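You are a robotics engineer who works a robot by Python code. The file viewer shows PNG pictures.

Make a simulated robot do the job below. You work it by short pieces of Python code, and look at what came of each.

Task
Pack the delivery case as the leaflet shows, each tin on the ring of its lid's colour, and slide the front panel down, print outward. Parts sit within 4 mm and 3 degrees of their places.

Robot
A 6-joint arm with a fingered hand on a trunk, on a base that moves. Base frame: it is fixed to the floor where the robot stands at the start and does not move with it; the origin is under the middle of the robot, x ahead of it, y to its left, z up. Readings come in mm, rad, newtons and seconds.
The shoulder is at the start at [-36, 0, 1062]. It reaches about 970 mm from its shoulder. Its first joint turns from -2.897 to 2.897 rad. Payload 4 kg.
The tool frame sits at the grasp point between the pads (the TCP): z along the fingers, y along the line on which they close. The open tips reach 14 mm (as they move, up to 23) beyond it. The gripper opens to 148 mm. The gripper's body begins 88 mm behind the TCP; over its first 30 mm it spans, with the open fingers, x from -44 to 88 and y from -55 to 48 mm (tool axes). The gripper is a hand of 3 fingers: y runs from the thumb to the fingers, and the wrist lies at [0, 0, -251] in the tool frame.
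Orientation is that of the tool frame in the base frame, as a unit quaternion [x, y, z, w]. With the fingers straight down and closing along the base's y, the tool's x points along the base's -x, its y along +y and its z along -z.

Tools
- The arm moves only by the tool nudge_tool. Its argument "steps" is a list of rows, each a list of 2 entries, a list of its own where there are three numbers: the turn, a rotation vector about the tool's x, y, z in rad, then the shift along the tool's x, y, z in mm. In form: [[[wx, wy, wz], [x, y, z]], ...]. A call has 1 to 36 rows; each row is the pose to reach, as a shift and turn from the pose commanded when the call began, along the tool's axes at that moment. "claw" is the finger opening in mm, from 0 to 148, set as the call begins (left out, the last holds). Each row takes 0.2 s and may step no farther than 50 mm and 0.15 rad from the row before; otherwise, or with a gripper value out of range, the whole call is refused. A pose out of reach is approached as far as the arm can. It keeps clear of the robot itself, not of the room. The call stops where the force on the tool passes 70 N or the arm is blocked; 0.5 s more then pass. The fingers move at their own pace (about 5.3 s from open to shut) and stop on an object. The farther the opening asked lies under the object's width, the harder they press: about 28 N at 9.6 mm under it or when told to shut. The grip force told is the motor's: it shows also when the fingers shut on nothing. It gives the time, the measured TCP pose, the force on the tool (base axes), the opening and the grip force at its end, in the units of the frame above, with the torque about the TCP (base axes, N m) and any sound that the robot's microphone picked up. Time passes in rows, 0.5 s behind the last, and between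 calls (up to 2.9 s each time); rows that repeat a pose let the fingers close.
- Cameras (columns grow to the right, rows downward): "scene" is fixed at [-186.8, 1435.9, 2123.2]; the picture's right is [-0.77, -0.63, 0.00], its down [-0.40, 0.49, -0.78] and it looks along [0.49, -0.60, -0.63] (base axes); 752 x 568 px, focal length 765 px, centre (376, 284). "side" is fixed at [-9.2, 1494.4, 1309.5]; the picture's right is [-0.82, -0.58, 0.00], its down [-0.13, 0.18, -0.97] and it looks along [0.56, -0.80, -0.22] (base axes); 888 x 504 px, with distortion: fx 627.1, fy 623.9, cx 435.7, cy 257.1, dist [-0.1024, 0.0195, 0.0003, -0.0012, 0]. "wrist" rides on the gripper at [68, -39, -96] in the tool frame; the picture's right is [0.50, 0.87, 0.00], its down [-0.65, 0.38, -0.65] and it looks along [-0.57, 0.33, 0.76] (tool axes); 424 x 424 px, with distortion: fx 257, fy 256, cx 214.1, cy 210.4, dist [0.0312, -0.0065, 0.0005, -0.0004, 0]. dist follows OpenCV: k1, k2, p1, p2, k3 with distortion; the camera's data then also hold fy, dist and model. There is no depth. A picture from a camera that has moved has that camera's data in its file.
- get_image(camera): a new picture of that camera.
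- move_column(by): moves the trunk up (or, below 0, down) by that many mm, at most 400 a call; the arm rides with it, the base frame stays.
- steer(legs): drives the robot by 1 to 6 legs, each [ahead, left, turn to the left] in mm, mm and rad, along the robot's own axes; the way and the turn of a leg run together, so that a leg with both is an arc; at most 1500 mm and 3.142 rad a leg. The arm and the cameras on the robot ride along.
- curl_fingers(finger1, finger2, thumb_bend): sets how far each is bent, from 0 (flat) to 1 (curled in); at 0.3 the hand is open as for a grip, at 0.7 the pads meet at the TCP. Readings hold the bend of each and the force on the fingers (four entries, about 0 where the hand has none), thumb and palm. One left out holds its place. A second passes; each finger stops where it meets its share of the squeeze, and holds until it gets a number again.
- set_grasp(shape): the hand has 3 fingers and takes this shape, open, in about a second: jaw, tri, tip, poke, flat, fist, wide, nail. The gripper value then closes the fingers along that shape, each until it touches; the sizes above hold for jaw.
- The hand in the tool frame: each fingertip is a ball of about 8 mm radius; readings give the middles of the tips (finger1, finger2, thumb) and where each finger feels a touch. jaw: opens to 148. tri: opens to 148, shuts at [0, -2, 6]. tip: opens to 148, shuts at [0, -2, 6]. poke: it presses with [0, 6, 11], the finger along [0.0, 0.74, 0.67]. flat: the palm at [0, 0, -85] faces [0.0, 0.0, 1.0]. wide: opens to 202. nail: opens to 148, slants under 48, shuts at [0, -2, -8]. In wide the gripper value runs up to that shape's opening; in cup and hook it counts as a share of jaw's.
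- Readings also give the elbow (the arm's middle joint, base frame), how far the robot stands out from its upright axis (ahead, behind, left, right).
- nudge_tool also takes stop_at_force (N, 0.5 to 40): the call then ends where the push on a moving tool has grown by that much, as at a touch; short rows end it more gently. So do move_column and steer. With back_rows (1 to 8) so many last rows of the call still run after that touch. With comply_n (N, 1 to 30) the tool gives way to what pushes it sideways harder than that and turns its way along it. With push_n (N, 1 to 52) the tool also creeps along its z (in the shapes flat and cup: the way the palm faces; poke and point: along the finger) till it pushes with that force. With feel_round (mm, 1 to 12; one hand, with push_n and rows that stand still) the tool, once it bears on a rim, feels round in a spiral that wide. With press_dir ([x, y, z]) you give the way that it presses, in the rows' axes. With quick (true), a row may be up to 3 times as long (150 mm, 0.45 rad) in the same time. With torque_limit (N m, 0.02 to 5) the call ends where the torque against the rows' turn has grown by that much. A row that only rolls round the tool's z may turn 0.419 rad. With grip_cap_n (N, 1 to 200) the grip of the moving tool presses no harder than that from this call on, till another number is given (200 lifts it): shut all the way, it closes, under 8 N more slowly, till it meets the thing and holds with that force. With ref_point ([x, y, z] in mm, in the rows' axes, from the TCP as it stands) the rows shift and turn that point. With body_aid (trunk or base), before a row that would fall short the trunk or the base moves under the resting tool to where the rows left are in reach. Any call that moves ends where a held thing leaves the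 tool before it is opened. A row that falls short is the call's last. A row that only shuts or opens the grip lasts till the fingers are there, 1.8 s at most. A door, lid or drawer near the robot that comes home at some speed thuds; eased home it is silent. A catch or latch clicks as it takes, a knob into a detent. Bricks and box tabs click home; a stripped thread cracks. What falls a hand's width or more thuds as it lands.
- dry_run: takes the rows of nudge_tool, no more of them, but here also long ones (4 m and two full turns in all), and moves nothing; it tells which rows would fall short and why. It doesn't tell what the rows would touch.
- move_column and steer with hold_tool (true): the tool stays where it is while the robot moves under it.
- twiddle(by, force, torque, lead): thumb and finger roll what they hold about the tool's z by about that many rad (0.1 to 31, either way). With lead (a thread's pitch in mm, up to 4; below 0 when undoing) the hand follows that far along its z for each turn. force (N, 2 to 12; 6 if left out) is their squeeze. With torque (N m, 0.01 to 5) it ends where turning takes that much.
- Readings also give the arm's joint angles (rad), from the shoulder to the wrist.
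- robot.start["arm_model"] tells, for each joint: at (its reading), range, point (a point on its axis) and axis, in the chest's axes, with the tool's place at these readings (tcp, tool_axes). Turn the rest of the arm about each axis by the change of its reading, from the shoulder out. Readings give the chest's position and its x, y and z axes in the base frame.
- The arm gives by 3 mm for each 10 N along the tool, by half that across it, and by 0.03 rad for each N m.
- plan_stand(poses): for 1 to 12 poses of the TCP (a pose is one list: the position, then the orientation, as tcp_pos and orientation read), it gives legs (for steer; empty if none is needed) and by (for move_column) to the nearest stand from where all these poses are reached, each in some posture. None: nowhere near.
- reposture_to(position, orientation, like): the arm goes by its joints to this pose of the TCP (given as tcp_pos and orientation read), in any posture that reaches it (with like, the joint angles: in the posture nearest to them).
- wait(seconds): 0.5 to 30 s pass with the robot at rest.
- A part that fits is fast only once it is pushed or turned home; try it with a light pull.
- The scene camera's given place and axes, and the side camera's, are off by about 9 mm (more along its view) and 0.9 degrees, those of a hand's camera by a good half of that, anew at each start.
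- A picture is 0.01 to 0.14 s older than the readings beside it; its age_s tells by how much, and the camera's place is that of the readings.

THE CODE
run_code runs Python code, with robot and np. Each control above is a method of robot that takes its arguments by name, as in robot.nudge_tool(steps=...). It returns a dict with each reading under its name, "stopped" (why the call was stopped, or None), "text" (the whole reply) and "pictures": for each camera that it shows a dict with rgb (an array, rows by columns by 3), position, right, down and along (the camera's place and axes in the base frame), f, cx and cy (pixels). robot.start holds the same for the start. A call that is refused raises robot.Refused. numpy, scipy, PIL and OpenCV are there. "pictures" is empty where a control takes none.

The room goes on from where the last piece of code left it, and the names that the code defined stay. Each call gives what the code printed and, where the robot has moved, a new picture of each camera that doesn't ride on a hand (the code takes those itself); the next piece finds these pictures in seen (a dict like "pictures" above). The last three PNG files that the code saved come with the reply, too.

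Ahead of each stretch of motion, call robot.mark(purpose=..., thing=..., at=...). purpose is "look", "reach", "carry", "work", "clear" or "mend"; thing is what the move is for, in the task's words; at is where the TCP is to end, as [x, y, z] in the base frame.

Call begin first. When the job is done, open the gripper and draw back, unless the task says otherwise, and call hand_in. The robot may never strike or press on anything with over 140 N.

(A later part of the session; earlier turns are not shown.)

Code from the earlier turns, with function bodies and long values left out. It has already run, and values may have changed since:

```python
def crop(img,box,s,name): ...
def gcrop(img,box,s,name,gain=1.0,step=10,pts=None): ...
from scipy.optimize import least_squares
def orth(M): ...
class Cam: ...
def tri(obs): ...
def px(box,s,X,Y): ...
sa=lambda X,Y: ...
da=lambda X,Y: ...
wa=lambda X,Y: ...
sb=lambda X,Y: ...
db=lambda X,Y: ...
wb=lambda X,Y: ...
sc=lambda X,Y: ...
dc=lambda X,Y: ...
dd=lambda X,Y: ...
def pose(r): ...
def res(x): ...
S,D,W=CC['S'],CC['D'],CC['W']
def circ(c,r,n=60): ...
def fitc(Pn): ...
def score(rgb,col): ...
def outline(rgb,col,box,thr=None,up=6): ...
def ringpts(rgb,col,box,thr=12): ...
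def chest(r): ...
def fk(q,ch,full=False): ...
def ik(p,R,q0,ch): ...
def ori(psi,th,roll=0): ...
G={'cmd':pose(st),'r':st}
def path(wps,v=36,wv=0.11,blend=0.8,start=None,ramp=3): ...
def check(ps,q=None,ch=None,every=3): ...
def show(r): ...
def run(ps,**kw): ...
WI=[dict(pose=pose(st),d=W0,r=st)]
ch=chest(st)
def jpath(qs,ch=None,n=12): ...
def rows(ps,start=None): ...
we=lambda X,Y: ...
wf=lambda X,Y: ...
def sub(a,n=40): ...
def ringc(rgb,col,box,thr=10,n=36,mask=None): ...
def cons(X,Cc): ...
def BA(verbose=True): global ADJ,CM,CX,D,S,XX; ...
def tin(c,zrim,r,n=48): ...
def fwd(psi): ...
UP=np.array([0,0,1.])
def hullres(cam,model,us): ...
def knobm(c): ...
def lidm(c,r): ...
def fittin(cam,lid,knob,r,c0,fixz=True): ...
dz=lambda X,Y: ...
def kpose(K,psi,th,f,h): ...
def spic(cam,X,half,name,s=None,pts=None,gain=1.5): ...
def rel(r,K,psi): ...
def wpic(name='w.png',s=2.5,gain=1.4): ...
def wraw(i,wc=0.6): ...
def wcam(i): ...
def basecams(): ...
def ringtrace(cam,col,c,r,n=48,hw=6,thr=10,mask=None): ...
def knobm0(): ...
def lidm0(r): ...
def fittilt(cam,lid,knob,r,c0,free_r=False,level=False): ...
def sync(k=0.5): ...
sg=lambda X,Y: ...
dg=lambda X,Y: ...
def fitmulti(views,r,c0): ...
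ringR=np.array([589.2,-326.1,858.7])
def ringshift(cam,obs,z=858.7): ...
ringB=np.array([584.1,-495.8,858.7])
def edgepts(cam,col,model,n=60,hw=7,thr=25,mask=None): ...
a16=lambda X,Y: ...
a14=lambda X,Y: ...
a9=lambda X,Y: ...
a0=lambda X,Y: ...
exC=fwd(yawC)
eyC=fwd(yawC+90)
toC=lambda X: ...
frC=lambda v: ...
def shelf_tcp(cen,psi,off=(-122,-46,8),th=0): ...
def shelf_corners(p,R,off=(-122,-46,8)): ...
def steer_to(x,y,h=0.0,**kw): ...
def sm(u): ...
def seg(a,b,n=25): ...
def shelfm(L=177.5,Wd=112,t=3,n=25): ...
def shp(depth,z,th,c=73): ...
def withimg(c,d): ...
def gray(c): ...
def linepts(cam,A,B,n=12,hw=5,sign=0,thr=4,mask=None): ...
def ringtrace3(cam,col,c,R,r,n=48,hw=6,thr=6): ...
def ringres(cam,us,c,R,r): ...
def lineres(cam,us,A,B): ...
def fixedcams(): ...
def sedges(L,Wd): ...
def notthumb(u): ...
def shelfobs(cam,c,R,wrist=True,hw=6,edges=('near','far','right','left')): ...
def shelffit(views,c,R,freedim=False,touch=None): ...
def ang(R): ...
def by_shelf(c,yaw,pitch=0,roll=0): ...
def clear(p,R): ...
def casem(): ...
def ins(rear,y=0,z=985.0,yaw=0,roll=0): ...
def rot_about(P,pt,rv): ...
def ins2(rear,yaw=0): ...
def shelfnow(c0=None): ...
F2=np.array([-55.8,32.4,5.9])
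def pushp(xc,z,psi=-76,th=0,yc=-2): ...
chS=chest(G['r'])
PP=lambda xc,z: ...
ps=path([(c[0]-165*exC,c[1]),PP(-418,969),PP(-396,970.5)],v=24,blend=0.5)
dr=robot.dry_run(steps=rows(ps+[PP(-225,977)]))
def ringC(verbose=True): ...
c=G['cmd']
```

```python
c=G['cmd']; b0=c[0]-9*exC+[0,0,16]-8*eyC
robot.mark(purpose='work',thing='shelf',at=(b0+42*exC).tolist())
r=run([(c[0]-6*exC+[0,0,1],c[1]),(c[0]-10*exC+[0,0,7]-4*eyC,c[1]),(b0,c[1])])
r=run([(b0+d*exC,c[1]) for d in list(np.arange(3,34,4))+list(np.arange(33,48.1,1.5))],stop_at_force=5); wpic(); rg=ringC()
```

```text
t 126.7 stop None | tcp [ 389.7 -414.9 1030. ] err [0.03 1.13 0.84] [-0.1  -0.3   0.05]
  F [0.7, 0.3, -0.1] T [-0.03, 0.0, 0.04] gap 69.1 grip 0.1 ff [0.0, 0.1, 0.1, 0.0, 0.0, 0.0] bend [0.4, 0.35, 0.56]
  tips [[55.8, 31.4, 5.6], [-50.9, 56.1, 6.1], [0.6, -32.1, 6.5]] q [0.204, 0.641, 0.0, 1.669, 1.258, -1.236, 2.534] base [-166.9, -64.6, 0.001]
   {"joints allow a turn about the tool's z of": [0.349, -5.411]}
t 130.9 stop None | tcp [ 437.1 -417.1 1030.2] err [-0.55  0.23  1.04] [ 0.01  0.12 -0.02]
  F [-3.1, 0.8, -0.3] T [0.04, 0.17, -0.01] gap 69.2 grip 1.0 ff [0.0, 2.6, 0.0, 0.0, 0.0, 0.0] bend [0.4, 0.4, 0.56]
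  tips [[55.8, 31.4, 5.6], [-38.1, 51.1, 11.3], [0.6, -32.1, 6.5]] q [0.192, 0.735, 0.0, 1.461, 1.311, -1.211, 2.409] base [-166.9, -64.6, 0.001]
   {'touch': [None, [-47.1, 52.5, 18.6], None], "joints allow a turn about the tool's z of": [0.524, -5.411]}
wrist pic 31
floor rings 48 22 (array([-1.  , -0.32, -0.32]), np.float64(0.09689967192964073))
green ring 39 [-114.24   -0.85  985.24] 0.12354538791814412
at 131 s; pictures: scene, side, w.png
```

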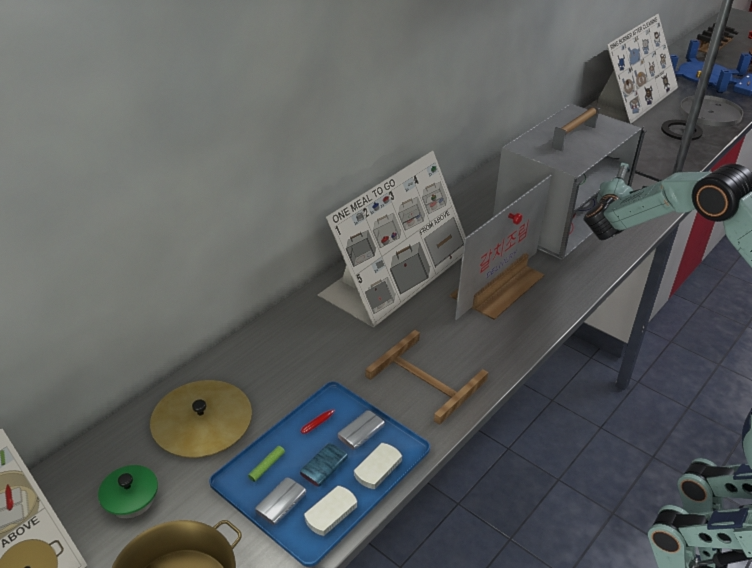

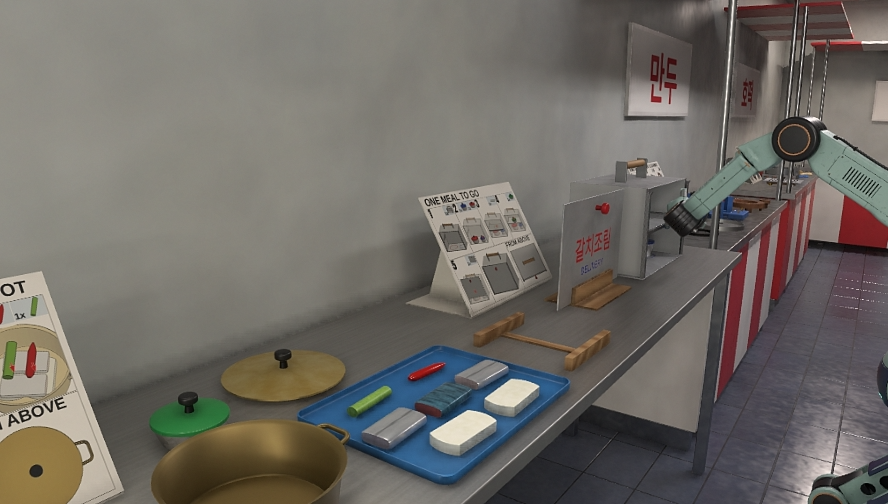

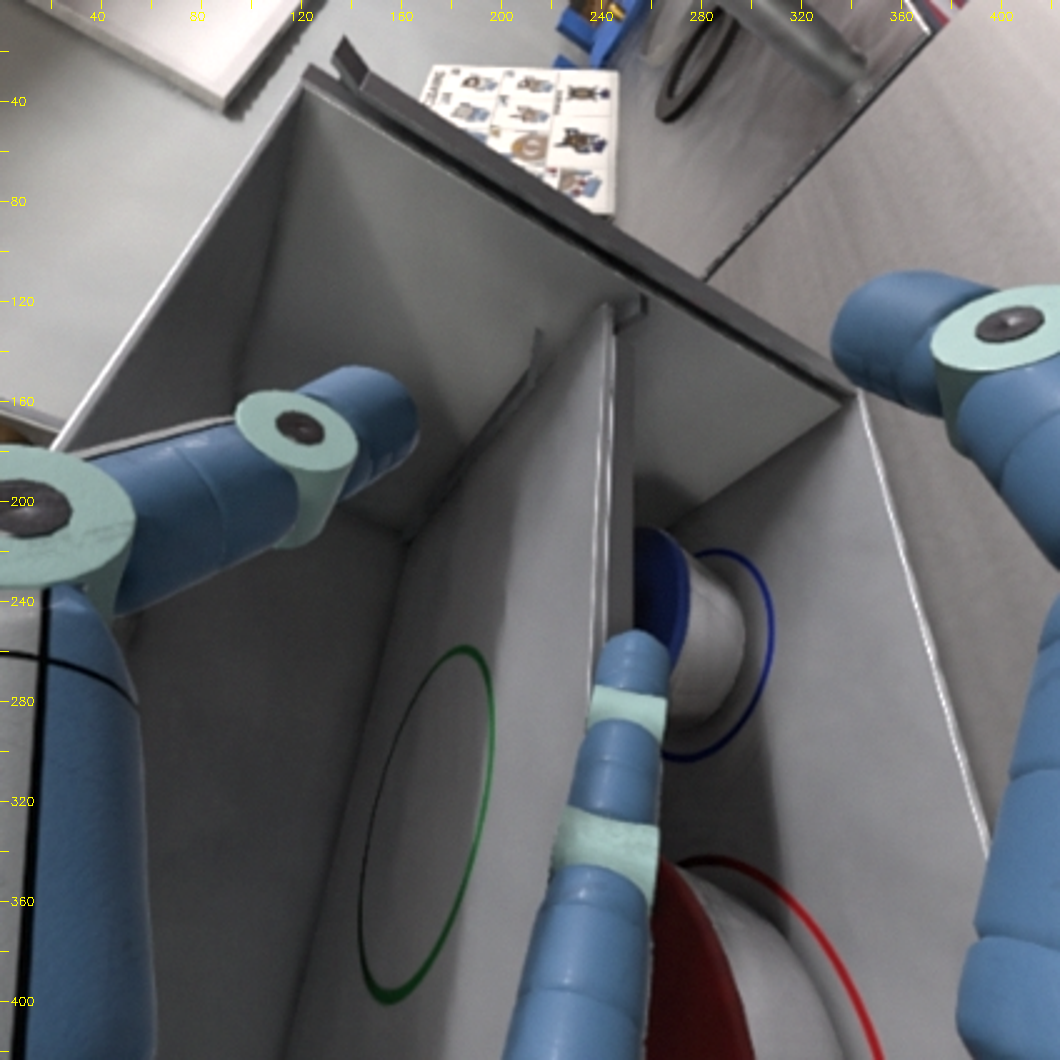

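```python
c=G['cmd']
r=run([(c[0]+d*exC,c[1]) for d in (1.5,3,4,4.5)]); wpic(); rg=ringC()
c31=wcam(31); gcrop(c31.rgb,(105,5,185,75),13,'a.png',2.0,step=5); gcrop(c31.rgb,(295,125,365,190),13,'b.png',2.0,step=5)
```

```text
t 131.8 stop None | tcp [ 439.6 -417.  1028.2] err [-2.55  0.45 -0.96] [-0.    0.2   0.06]
  F [-3.6, 1.8, -0.3] T [0.06, 0.21, 0.02] gap 69.2 grip 2.4 ff [0.0, 4.4, 0.0, 0.0, 0.1, 0.0] bend [0.4, 0.42, 0.56]
  tips [[55.8, 31.4, 5.6], [-34.2, 48.8, 12.9], [0.6, -32.1, 6.5]] q [0.19, 0.744, 0.0, 1.442, 1.316, -1.208, 2.395] base [-166.9, -64.6, 0.001]
   {'touch': [None, [-42.3, 49.4, 20.4], None], "joints allow a turn about the tool's z of": [0.524, -5.411]}
wrist pic 32
floor rings 48 23 (array([ 0.27, -0.83, -1.13]), np.float64(0.11504757703206482))
green ring 40 [-113.14   -1.23  984.52] 0.11875725178470624
at 132 s; pictures: scene, side, w.png, a.png, b.png
```

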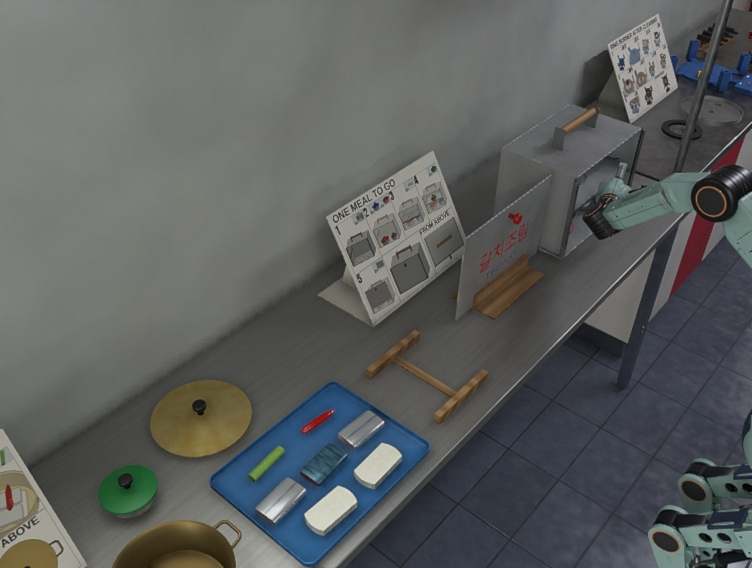

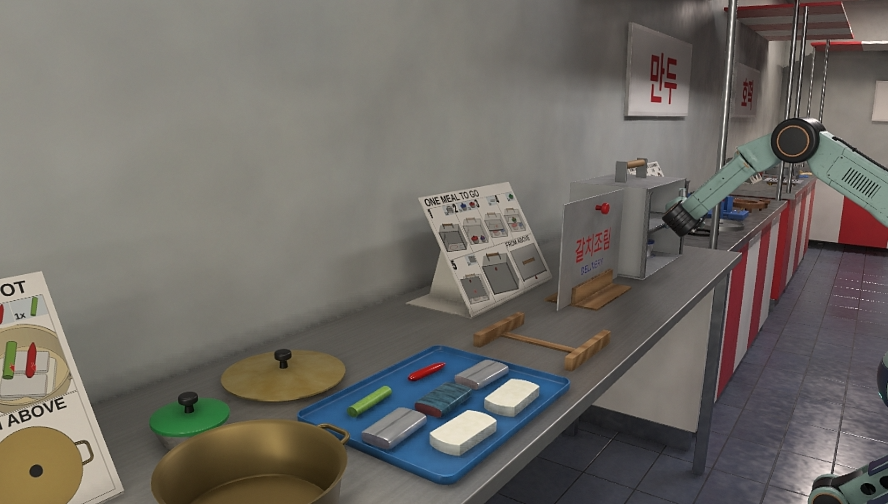

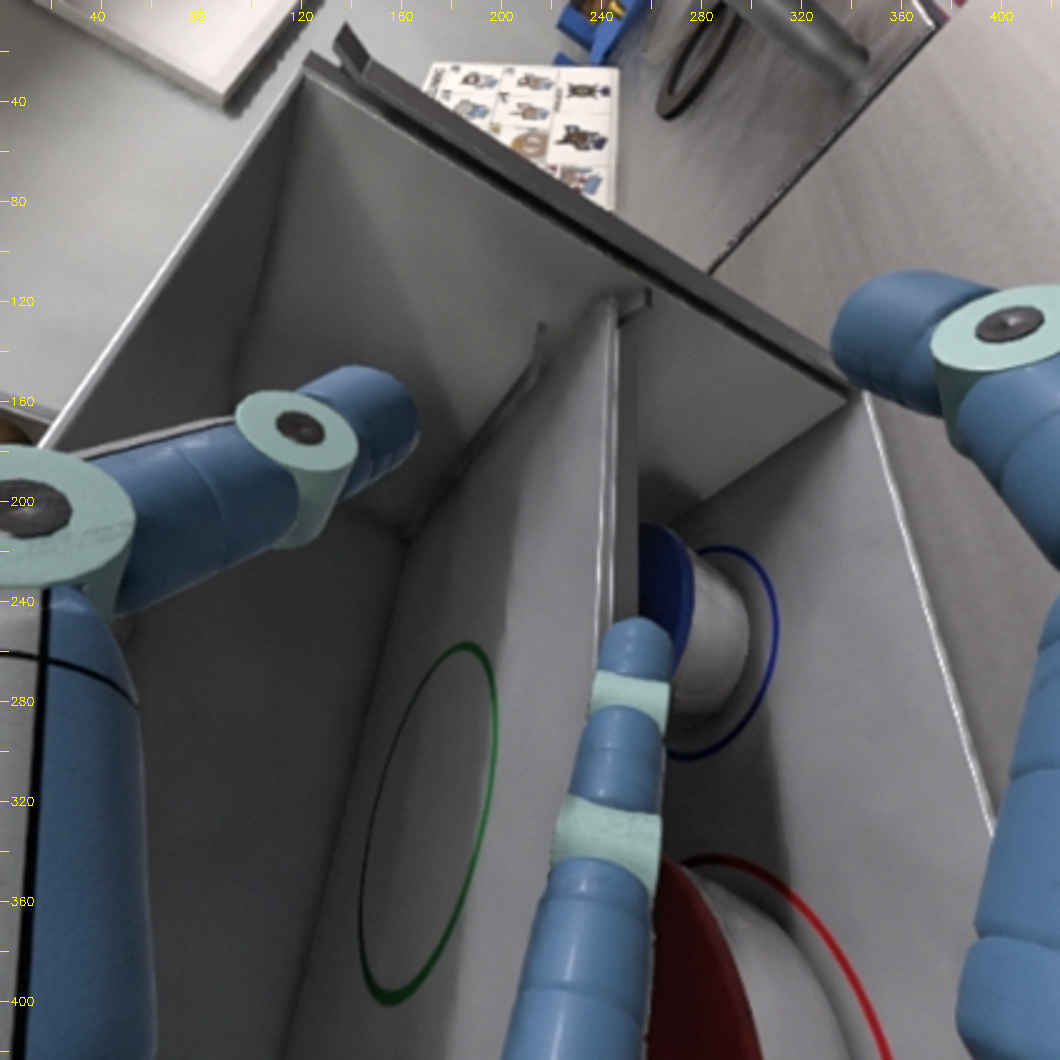

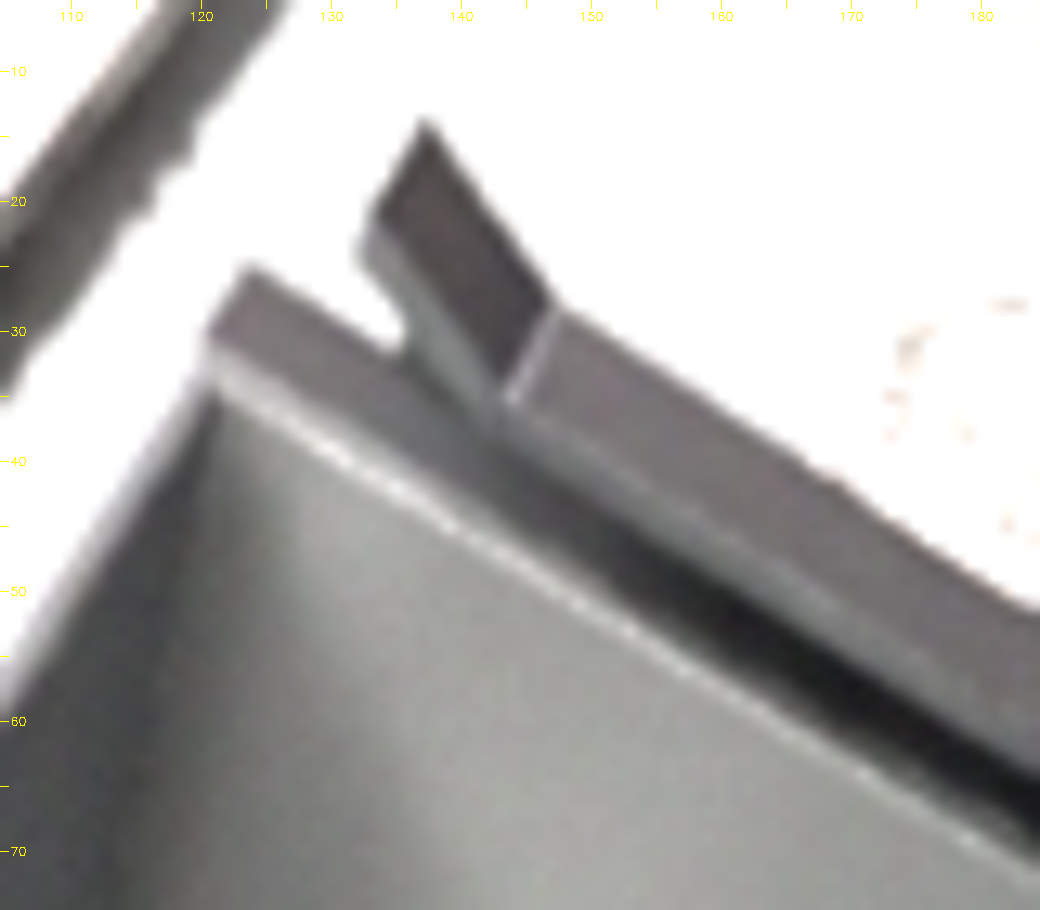

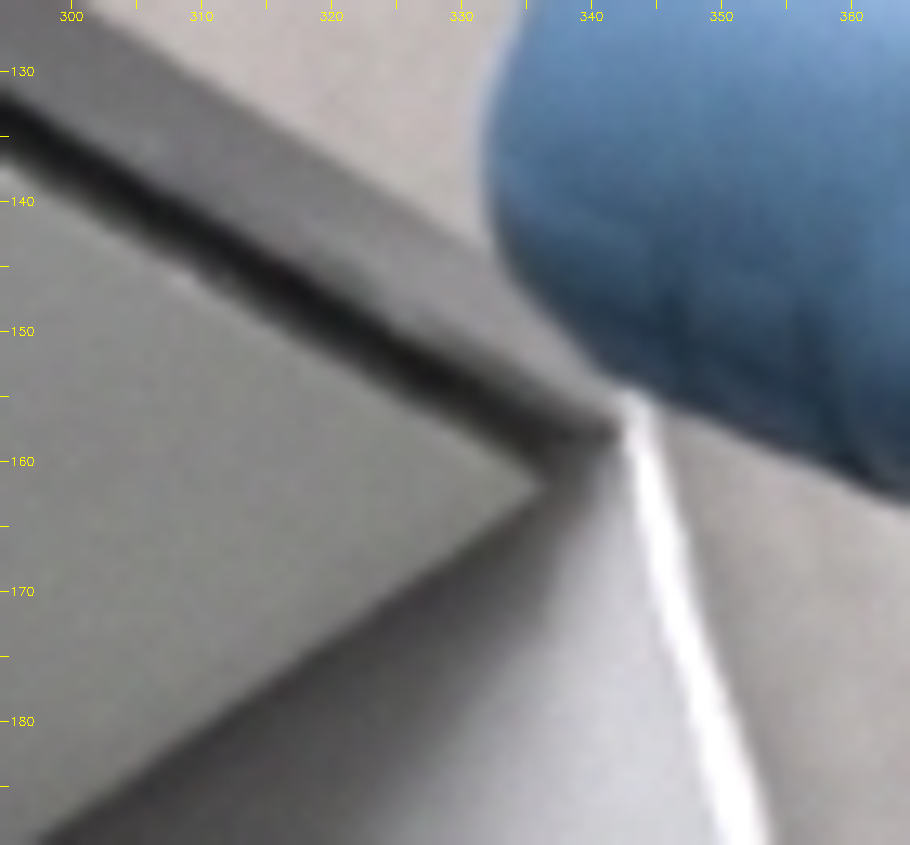

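```python
ringG=frC([-113.3,-0.4,985.4])
Sn,Dn=fixedcams()
oS=sub(outline(Sn.rgb,'g',(92,460,162,518)),30); oD=sub(outline(Dn.rgb,'g',(144,392,234,440)),40); oD=oD[~((oD[:,0]>188)&(oD[:,1]>420))]
o11=np.array([wf(*u) for u in [(187,864),(199,900),(202,940),(195,1000),(180,1022),(169,985),(170,905)]])
Kg,rg_,e=fitmulti([(Sn,oS,[]),(Dn,oD,[]),(CM['W11'],o11,[])],56,[743.5,1032,910]); print(Kg,rg_,e)
print('pot',fitc(S.onz([sc(210,830),sc(300,705),sc(500,642),sc(650,705),sc(703,820)],950)),tri([(S,np.array(sc(692,668))),(D,np.array(dc(870,398)))]))
print('food',S.onz([(281,500),(267,463),(331,511),(324,462)],875))
c=G['cmd']; chS=chest(G['r'])
b1=(c[0]-60*exC+[0,0,0],c[1]); q1,_=ik(*b1,G['r']['joint angles'],chS)
T1=(np.array([425,0,1010.]),ori(32,12)); q2,e=ik(*T1,[0.1,0.4,0,2.1,2.3,0.9,0.3],chS); print(q1,q2,e)
wp=[b1]
for u in np.linspace(0,1,17)[1:]:
    q=q1+(q2-q1)*u; b=np.sin(np.pi*u); q[1]-=0.36*b; q[3]+=0.13*b; wp.append(fk(q,chS))
wp[-1]=T1
ps=path(wp,v=40,wv=0.125,blend=0.4); print(len(ps)); check(ps,every=2)
print(robot.dry_run(steps=rows(ps))['text'])
psiG=33
def gpose(K,psi,th,delta=12,h=20,base=850):
    R=ori(psi,th); return (np.r_[K[:2],base+h]-delta*fwd(psi)-R@[0,34,6],R)
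gG=gpose(Kg,psiG,7); chG=(ch[0]+[-17,880,0],ch[1]); qg,e=ik(*gG,q2,chG); print(gG[0],qg,e,fk(qg,chG,True)[2])
```

```text
[ 742.75 1032.9   908.52] 55.193970987167646 0.28881879033508917
pot (array([ 497.3 , 1112.08]), np.float64(103.46602602789784), np.float64(1.4157985242366729)) (array([508.09, 971.42, 911.63]), array([0.36, 0.26]))
food [[501.65 858.59 875.  ]
 [585.29 814.28 875.  ]
 [411.48 815.27 875.  ]
 [499.18 738.89 875.  ]]
[ 0.21  0.63  0.    1.69  1.25 -1.24  2.54] [0.16 0.4  0.   2.1  2.3  1.05 0.37] 2.1711398078431425e-06
24
0 [ 435. -417. 1029.] [ 0.19  0.73  0.    1.46  1.31 -1.21  2.41] e0.0 dq0.02 elb [ 112. -117. 1263.] wr [ 375. -174. 1042.]
2 [ 388. -415. 1029.] [ 0.2   0.63  0.    1.67  1.27 -1.21  2.51] e0.0 dq0.12 elb [  90. -115. 1294.] wr [ 326. -172. 1046.]
4 [ 379. -394. 1026.] [ 0.2   0.5   0.    1.77  1.35 -1.02  2.34] e0.0 dq0.11 elb [  58. -106. 1331.] wr [ 302. -164. 1090.]
6 [ 377. -360. 1022.] [ 0.2   0.38  0.    1.85  1.45 -0.8   2.13] e0.0 dq0.11 elb [  25.  -98. 1360.] wr [ 280. -156. 1131.]
8 [ 377. -316. 1017.] [ 0.19  0.28  0.    1.92  1.55 -0.58  1.92] e0.0 dq0.11 elb [  -5.  -91. 1381.] wr [ 257. -149. 1161.]
10 [ 380. -264. 1012.] [ 0.19  0.21  0.    1.97  1.64 -0.36  1.72] e0.0 dq0.11 elb [ -29.  -85. 1395.] wr [ 238. -142. 1179.]
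12 [ 384. -209. 1008.] [ 0.18  0.16  0.    2.02  1.72 -0.14  1.53] e0.0 dq0.11 elb [ -44.  -82. 1403.] wr [ 222. -137. 1185.]
14 [ 390. -152. 1004.] [0.18 0.15 0.   2.06 1.9  0.08 1.24] e0.0 dq0.29 elb [ -48.  -80. 1404.] wr [ 213. -134. 1181.]
16 [ 398.  -97. 1003.] [0.18 0.17 0.   2.08 1.98 0.32 1.05] e0.0 dq0.12 elb [ -40.  -81. 1401.] wr [ 210. -132. 1165.]
18 [ 408.  -49. 1004.] [0.17 0.23 0.   2.1  2.09 0.57 0.82] e0.0 dq0.13 elb [ -21.  -84. 1391.] wr [ 211. -131. 1137.]
20 [ 418.  -14. 1006.] [0.16 0.32 0.   2.11 2.21 0.84 0.56] e0.0 dq0.14 elb [   8.  -89. 1373.] wr [ 215. -131. 1096.]
22 [ 424.   -1. 1010.] [0.16 0.39 0.   2.11 2.29 1.03 0.39] e0.0 dq0.07 elb [  30.  -92. 1357.] wr [ 217. -130. 1066.]
23 [ 425.    0. 1010.] [0.16 0.4  0.   2.1  2.3  1.05 0.37] e0.0 dq0.02 elb [  33.  -92. 1355.] wr [ 217. -130. 1062.]
every row is in reach
fingertips at the last pose, as now bent (base frame): [[453.0, -47.0, 979.0], [409.0, 30.0, 960.0], [435.0, 7.0, 1041.0]]
[ 731.17 1025.38  904.48] [-0.02  0.92  0.    1.45  2.44  0.96  0.37] 1.1393237331602368e-05 [[ -81.82  879.4   896.94]
 [ -52.76  879.4  1061.89]
 [  46.98  881.04 1113.45]
 [ 297.27  885.15 1200.02]
 [ 390.68  887.01 1129.74]
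 [ 522.43  889.89  935.03]
 [ 580.76  927.76  926.49]]
at 132 s; pictures: scene, side
```

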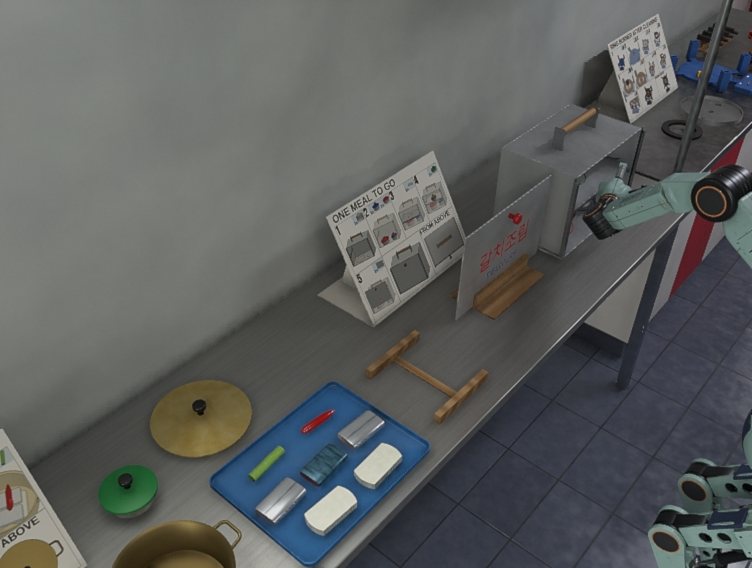

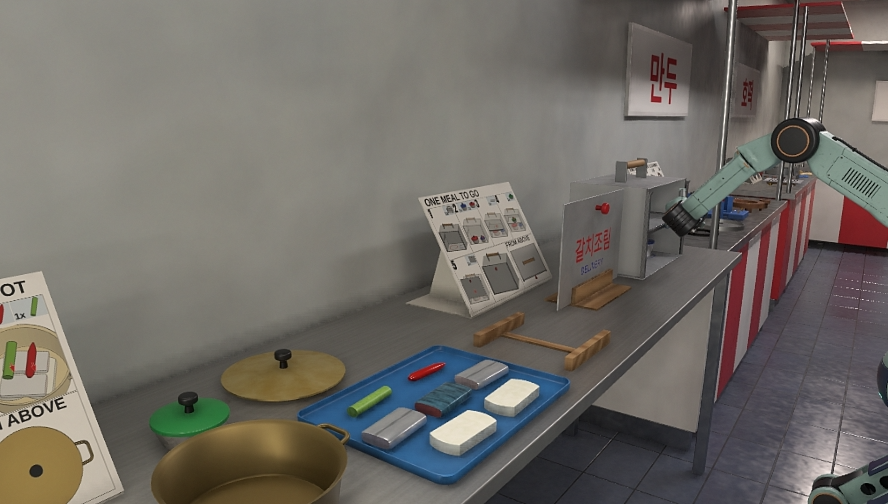

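```python
psiG=38; gG=gpose(Kg,psiG,7,delta=18,h=19)
robot.mark(purpose='clear',thing='shelf',at=T1[0].tolist())
r=run(ps)
if not r['stopped']:
    robot.mark(purpose='reach',thing='green tin',at=gG[0].tolist())
    r=robot.curl_fingers(finger1=0.3,finger2=0.3,thumb_bend=0.76); G['r']=r
    sync(0.4); r=steer_to(-20,770); wpic()
```

```text
t 137.2 stop None | tcp [ 425.4    0.4 1010.8] err [0.4 0.4 0.8] [-0.12 -0.09  0.  ]
  F [0.1, -0.6, 0.2] T [0.02, -0.03, 0.01] gap 69.2 grip 0.0 ff [0.0, 0.0, 0.0, 0.0, 0.0, 0.0] bend [0.4, 0.39, 0.56]
  tips [[55.8, 31.4, 5.6], [-38.5, 51.7, 11.9], [0.6, -32.1, 6.5]] q [0.161, 0.403, 0.0, 2.107, 2.295, 1.052, 0.365] base [-166.9, -64.6, 0.001]
   {"joints allow a turn about the tool's z of": [2.618, -3.316]}
t 146.1 stop None | tcp [ 571.9  842.9 1009.2] err [-0.62 -0.77 -1.44] [0.02 0.02 0.18]
  F [-0.8, -0.2, 0.7] T [0.01, 0.01, 0.02] gap 66.0 grip 0.0 ff [0.0, 0.0, 0.0, 0.0, 0.1, 0.0] bend [0.3, 0.3, 0.77]
  tips [[70.7, 40.3, 6.1], [-71.1, 41.3, 6.4], [-0.4, 2.5, 0.1]] q [0.162, 0.403, 0.0, 2.105, 2.293, 1.052, 0.367] base [-17.0, 778.3, 0.001]
chest [-83.1, 779.3, 1066.8]
wrist pic 33
at 146 s; pictures: scene, side, w.png
```

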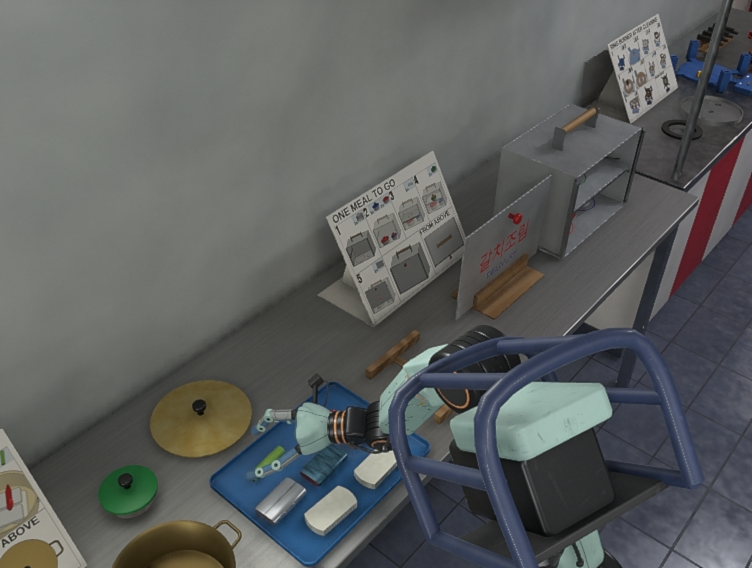

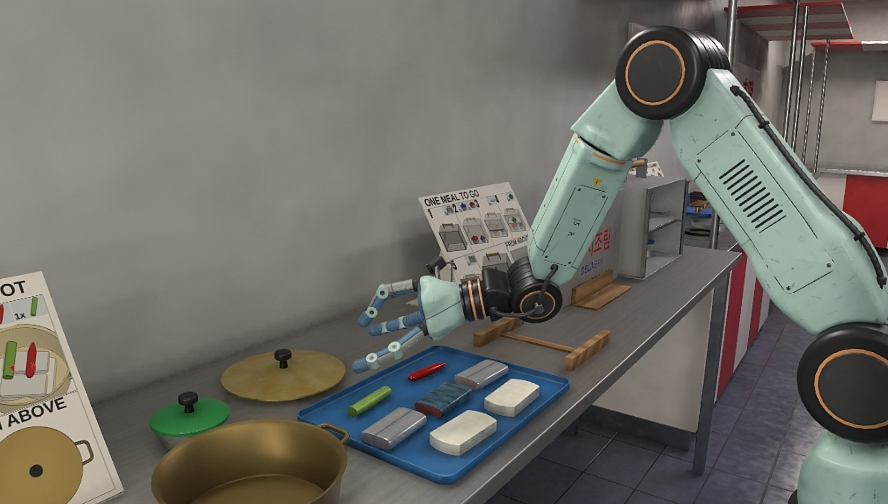

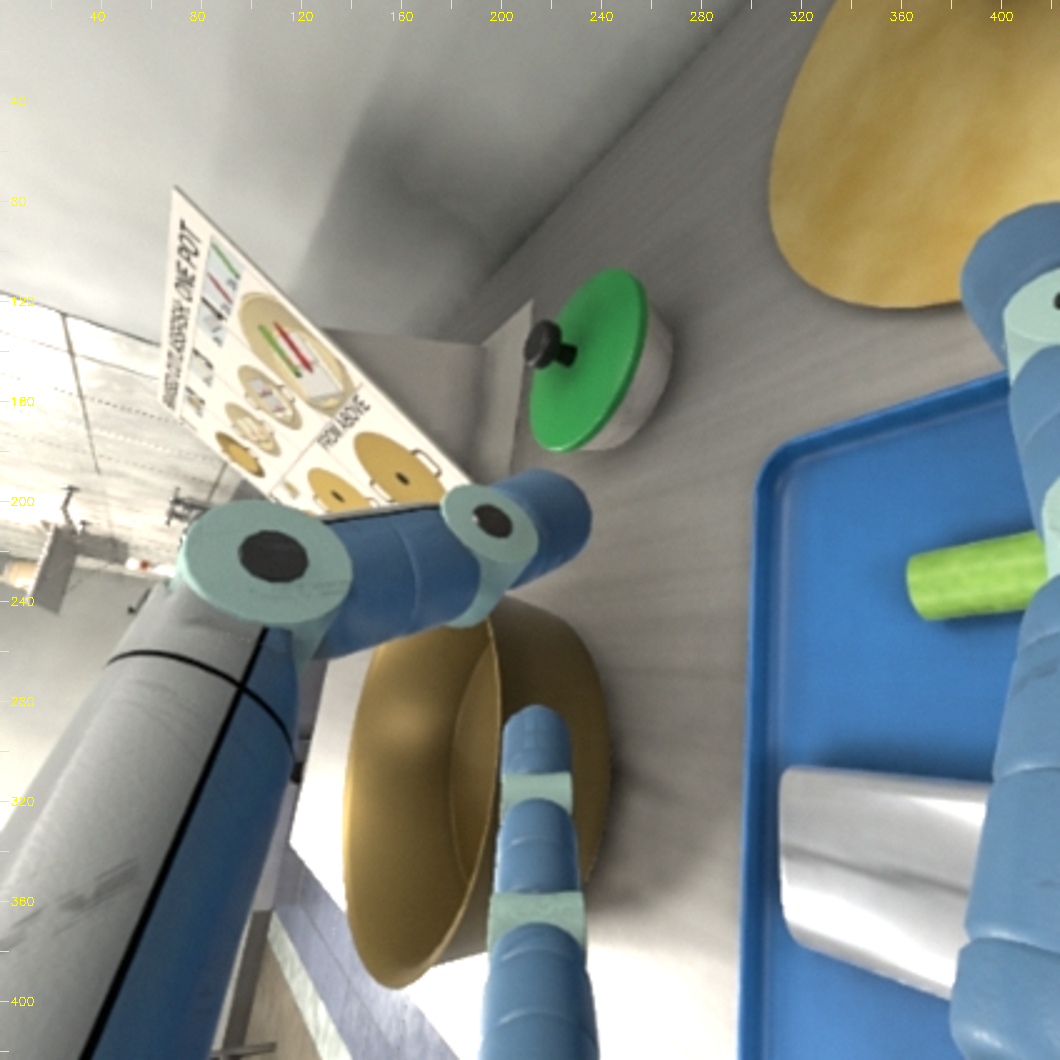

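```python
WI[33]['cmd']=G['cmd']; c33=wcam(33); Sn,Dn=fixedcams()
o33=sub(outline(c33.rgb,'g',(205,100,265,186)),40); k33=[wf(*u) for u in [(546,320),(529,333),(524,352),(536,368),(553,355),(561,335)]]
oS=sub(outline(Sn.rgb,'g',(92,460,162,518)),30); oD=sub(outline(Dn.rgb,'g',(144,392,234,440)),40); oD=oD[~((oD[:,0]>188)&(oD[:,1]>420))]
Kg2,rg_,e=fitmulti([(Sn,oS,[]),(Dn,oD,[]),(c33,o33,k33)],55.5,Kg); print(Kg2,rg_,e, 'wrist only',fittilt(c33,o33,k33,55,Kg,level=True))
print('fish top',tri([(S,np.array(sc(783,600))),(D,np.array(dc(970,410))),(c33,np.array(wf(786,772)))]))
Kg=Kg2; gG=gpose(Kg,psiG,7,delta=20.5,h=19.3)
preG=(gG[0]-38*fwd(psiG)+5*UP,gG[1])
ps=path([(gG[0]-85*fwd(psiG)+30*UP,ori(psiG,8)),preG],v=22,blend=0.6); q=check(ps); print(ik(*gG,q,chest(G['r'])))
dr=robot.dry_run(steps=rows(ps+[gG])); print(dr['text'])
if 'every row' in dr['text'] and np.linalg.norm(Kg-[742.75,1032.9,908.5])<4:
    r=run(ps); wpic(); spic('side',Kg-60*fwd(psiG),100,'b.png');
```

```text
[ 740.32 1034.34  910.11] 54.99740480823366 0.39242620837161507 wrist only (array([ 739.43, 1033.8 ,  910.63]), array([0., 0., 1.]), np.float64(54.999647284814074), np.float64(0.3625368447351264))
fish top (array([528.69, 901.16, 868.34]), array([0.62, 0.54, 0.18]))
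0 [ 574.  846. 1008.] [0.16 0.41 0.   2.1  2.3  1.05 0.36] e0.0 dq0.01 elb [ 183.  751. 1353.] wr [ 366.  715. 1060.]
3 [597. 881. 987.] [0.08 0.5  0.   2.02 2.36 1.06 0.33] e0.0 dq0.04 elb [ 210.  762. 1329.] wr [ 393.  743. 1034.]
6 [627. 926. 960.] [-0.    0.63  0.    1.89  2.41  1.05  0.3 ] e0.0 dq0.05 elb [ 242.  780. 1295.] wr [ 427.  780. 1000.]
9 [659. 969. 932.] [-0.07  0.76  0.    1.73  2.45  1.03  0.3 ] e0.0 dq0.06 elb [ 269.  800. 1255.] wr [463. 817. 967.]
12 [690. 995. 910.] [-0.11  0.87  0.    1.56  2.47  0.99  0.31] e0.0 dq0.04 elb [ 287.  814. 1219.] wr [494. 842. 941.]
13 [693. 997. 909.] [-0.11  0.87  0.    1.55  2.47  0.99  0.31] e0.0 dq0.01 elb [ 288.  815. 1216.] wr [497. 844. 939.]
(array([-0.15,  0.94,  0.  ,  1.4 ,  2.47,  0.91,  0.35]), np.float64(3.2492271849559255e-06))
every row is in reach
fingertips at the last pose, as now bent (base frame): [[768.0, 965.0, 864.0], [681.0, 1077.0, 864.0], [723.0, 1020.0, 902.0]]
t 149.4 stop None | tcp [694.1 999.3 909.7] err [1.3  2.09 0.92] [-0.28  0.24 -0.04]
  F [-0.9, -0.1, 0.1] T [-0.04, -0.02, 0.04] gap 66.0 grip 0.1 ff [0.0, 0.0, 0.0, 0.0, 0.0, 0.0] bend [0.3, 0.3, 0.77]
  tips [[70.7, 40.3, 6.1], [-71.1, 41.3, 6.4], [-0.4, 2.5, 0.1]] q [-0.115, 0.869, 0.0, 1.553, 2.473, 0.981, 0.312] base [-17.0, 778.4, 0.001]
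   {"joints allow a turn about the tool's z of": [2.618, -3.316]}
wrist pic 34
b.png side box (129, 299) s 5
at 149 s; pictures: scene, side, w.png, b.png
```

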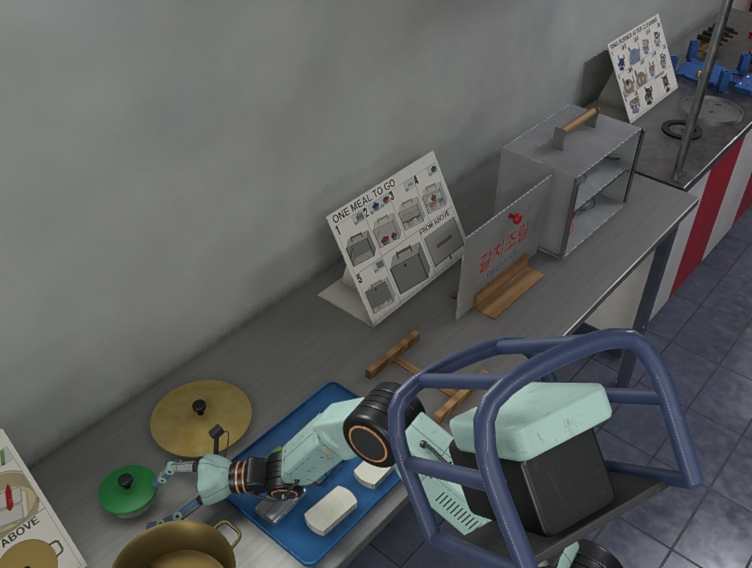

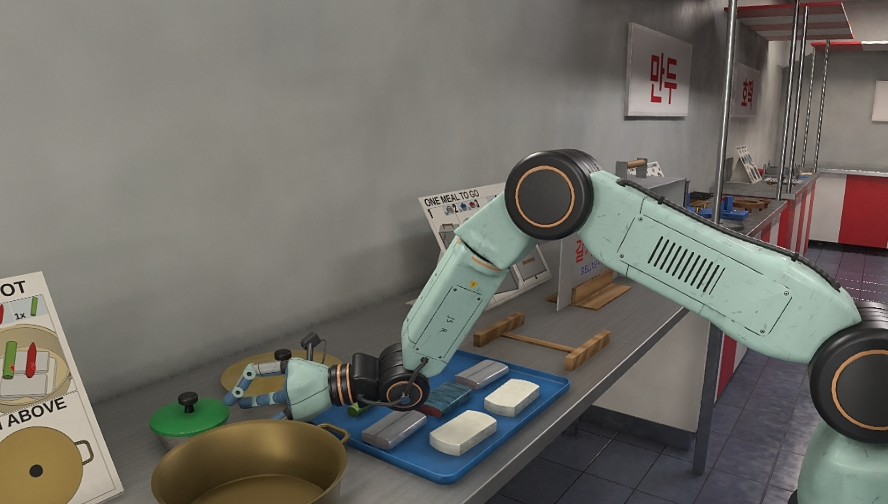

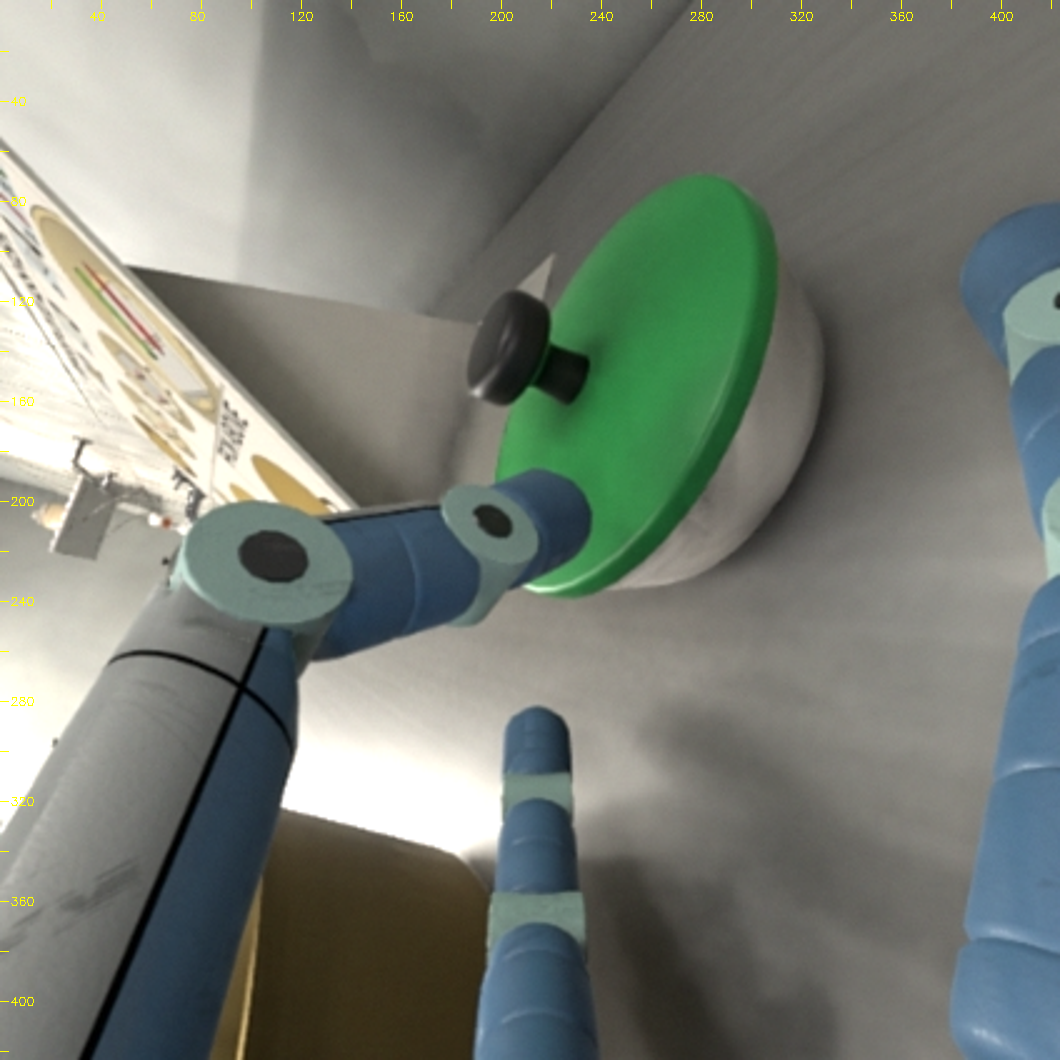

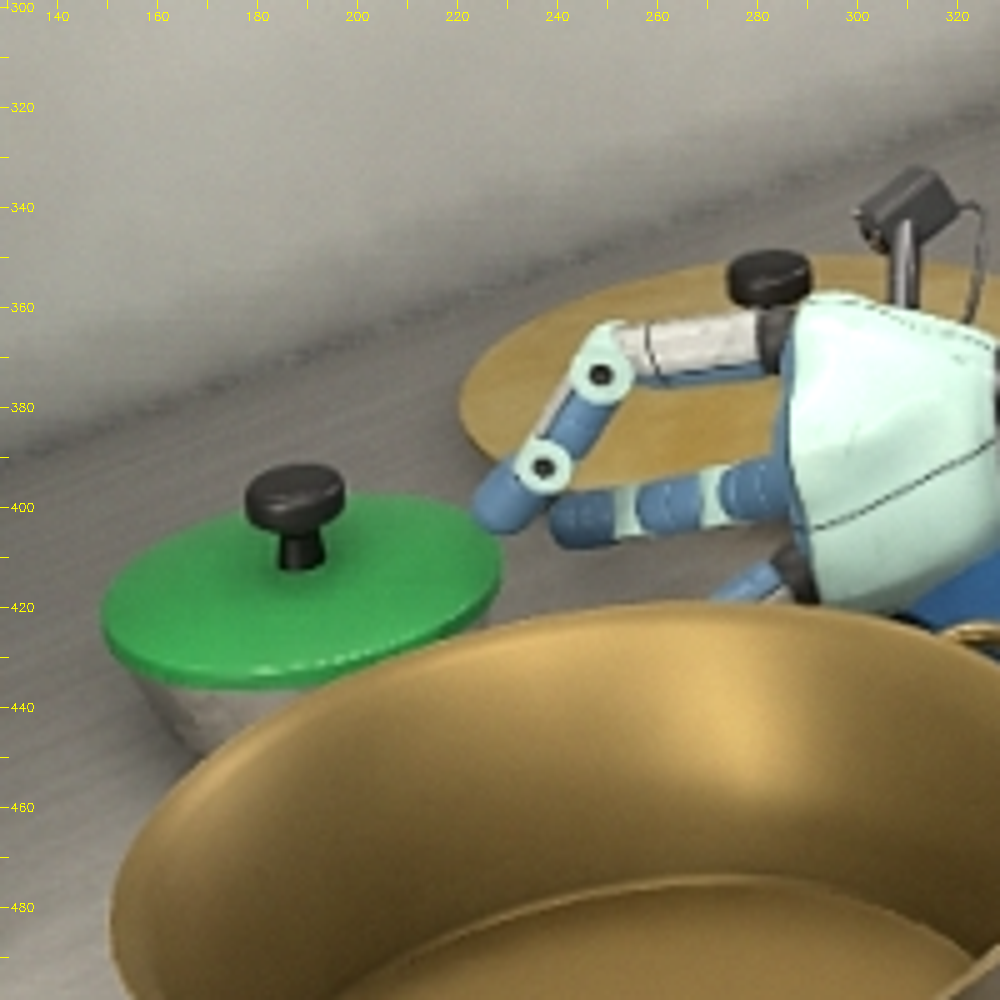

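```python
sync(0.6); WI[34]['cmd']=G['cmd']; WI[34]['wc']=0.8; c34=wcam(34)
l34=edgepts(c34,'g',Kg+lidm0(55),hw=8,thr=15); k34=[wf(*u) for u in [(516,291),(488,312),(468,370),(474,396),(500,406),(528,384),(550,335),(544,303)]]
K2,a,_,e=fittilt(c34,l34,k34,55,Kg,level=True); print(len(l34),K2,e)
print(fitmulti([(c34,l34,k34),(c33,o33,k33)],55,Kg))
print('base outline',np.linalg.norm(c34.onz([wf(823,365),wf(815,430),wf(780,500),wf(730,555),wf(680,582)],850.5)[:,:2]-K2[:2],axis=1))
if np.linalg.norm(K2-Kg)<4:
    Kg=K2; gG=gpose(Kg,psiG,7,delta=20.5,h=19.3,base=Kg[2]-59.5); print(gG[0])
    r=run(path([gG],v=5,ramp=1),stop_at_force=3,grip_cap_n=6); wpic(); rel(r,Kg,psiG)
```

```text
63 [ 739.77 1031.98  910.97] 1.0052924170302449
(array([ 738.48, 1030.12,  912.13]), np.float64(54.27376779129779), np.float64(0.8822306864346849))
base outline [40.53 40.53 40.09 40.54 41.89]
[ 722.19 1018.24  905.25]
t 151.6 stop None | tcp [ 723.4 1016.6  905.8] err [ 1.21 -1.64  0.55] [ 0.19 -0.27 -0.11]
  F [-0.5, 0.2, -0.6] T [0.0, -0.02, 0.01] gap 66.5 grip 0.0 ff [0.0, 0.0, 0.1, 0.1, 0.0, 0.0] bend [0.3, 0.3, 0.76]
  tips [[70.7, 40.3, 6.1], [-71.1, 41.3, 6.4], [0.1, 2.7, 0.4]] q [-0.14, 0.939, 0.0, 1.407, 2.47, 0.918, 0.354] base [-17.0, 778.4, 0.001]
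   {"joints allow a turn about the tool's z of": [2.618, -3.316]}
wrist pic 35
tips (f,l,h) [[-21.14 -72.75 -45.89]
 [-20.67  69.05 -46.95]
 [-22.29  -2.14  -7.9 ]]
at 152 s; pictures: scene, side, w.png
```

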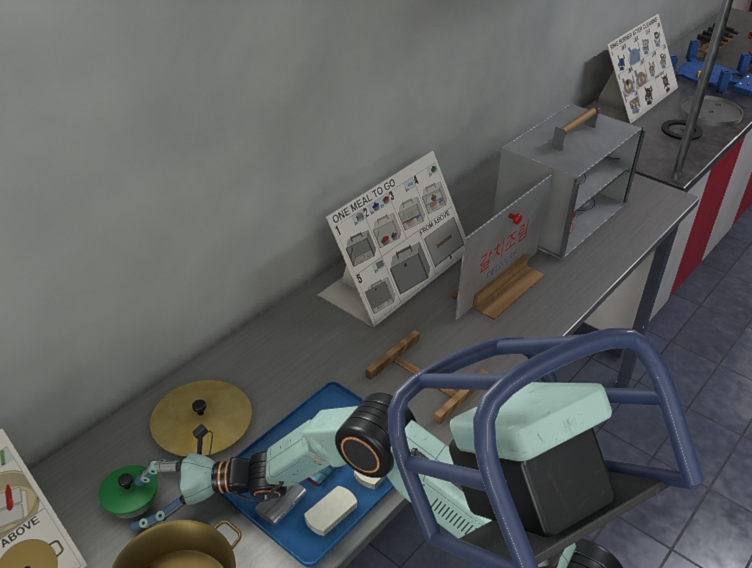

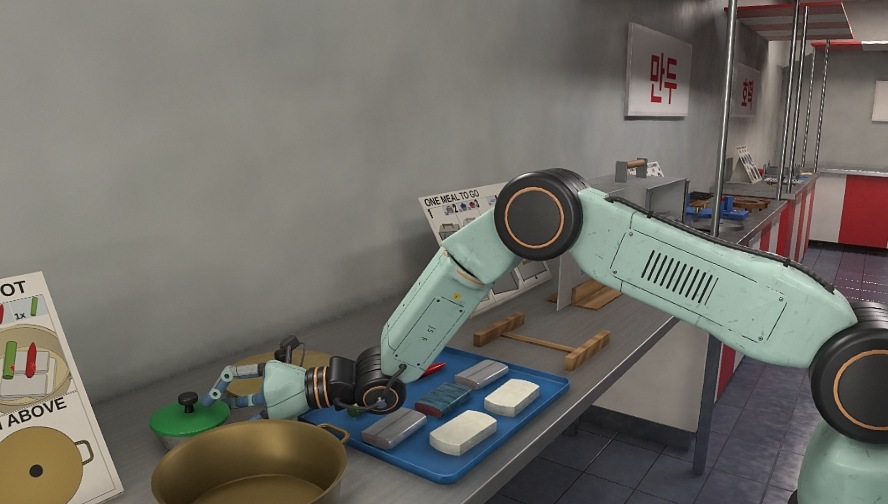

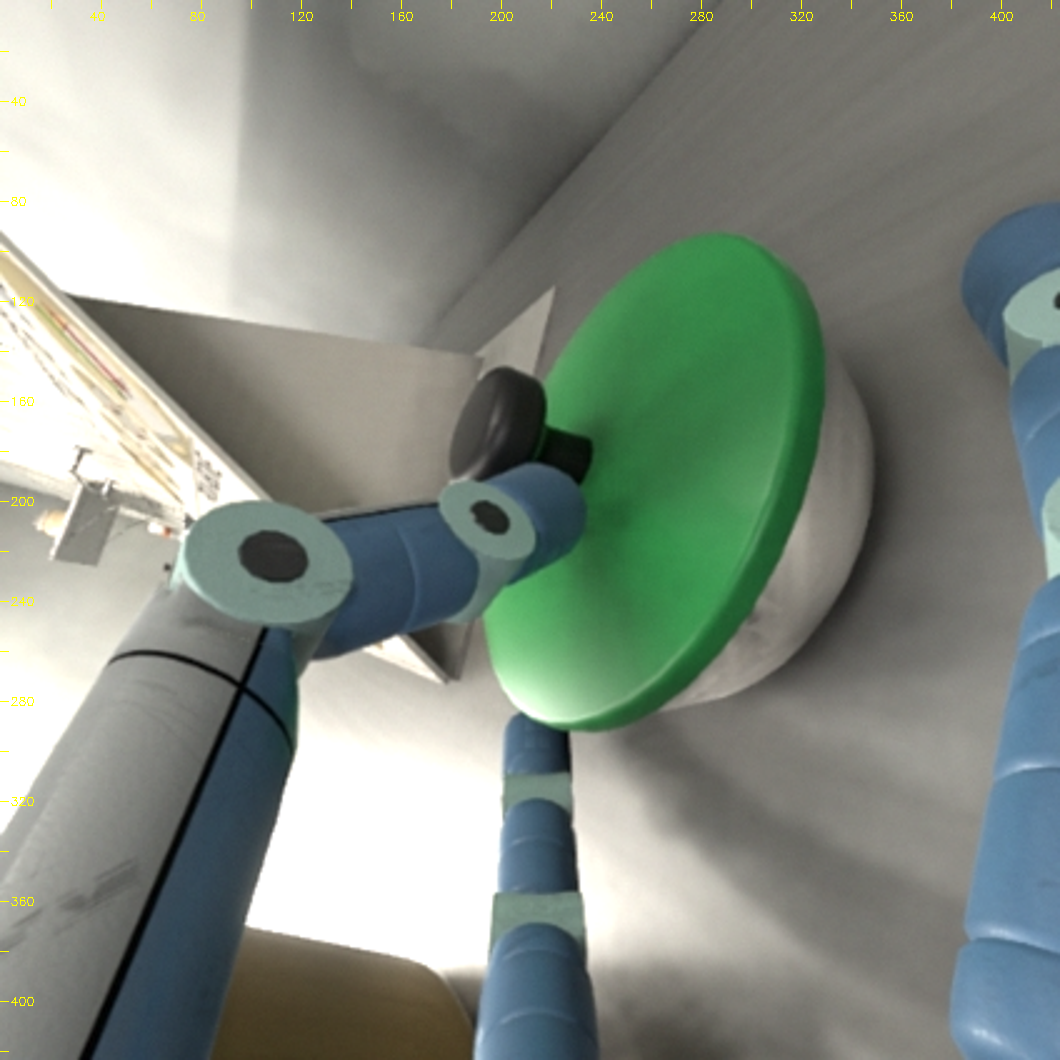

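```python
wpic('w.png')
spic('side',Kg,70,'s1.png'); spic('scene',Kg,70,'s2.png')
rel(G['r'],Kg,psiG)
```

```text
wrist pic 36
s1.png side box (119, 328) s 7
s2.png scene box (56, 410) s 7
tips (f,l,h) [[-21.14 -72.75 -45.89]
 [-20.67  69.05 -46.95]
 [-22.29  -2.14  -7.9 ]]
at 152 s; pictures: w.png, s1.png, s2.png
```

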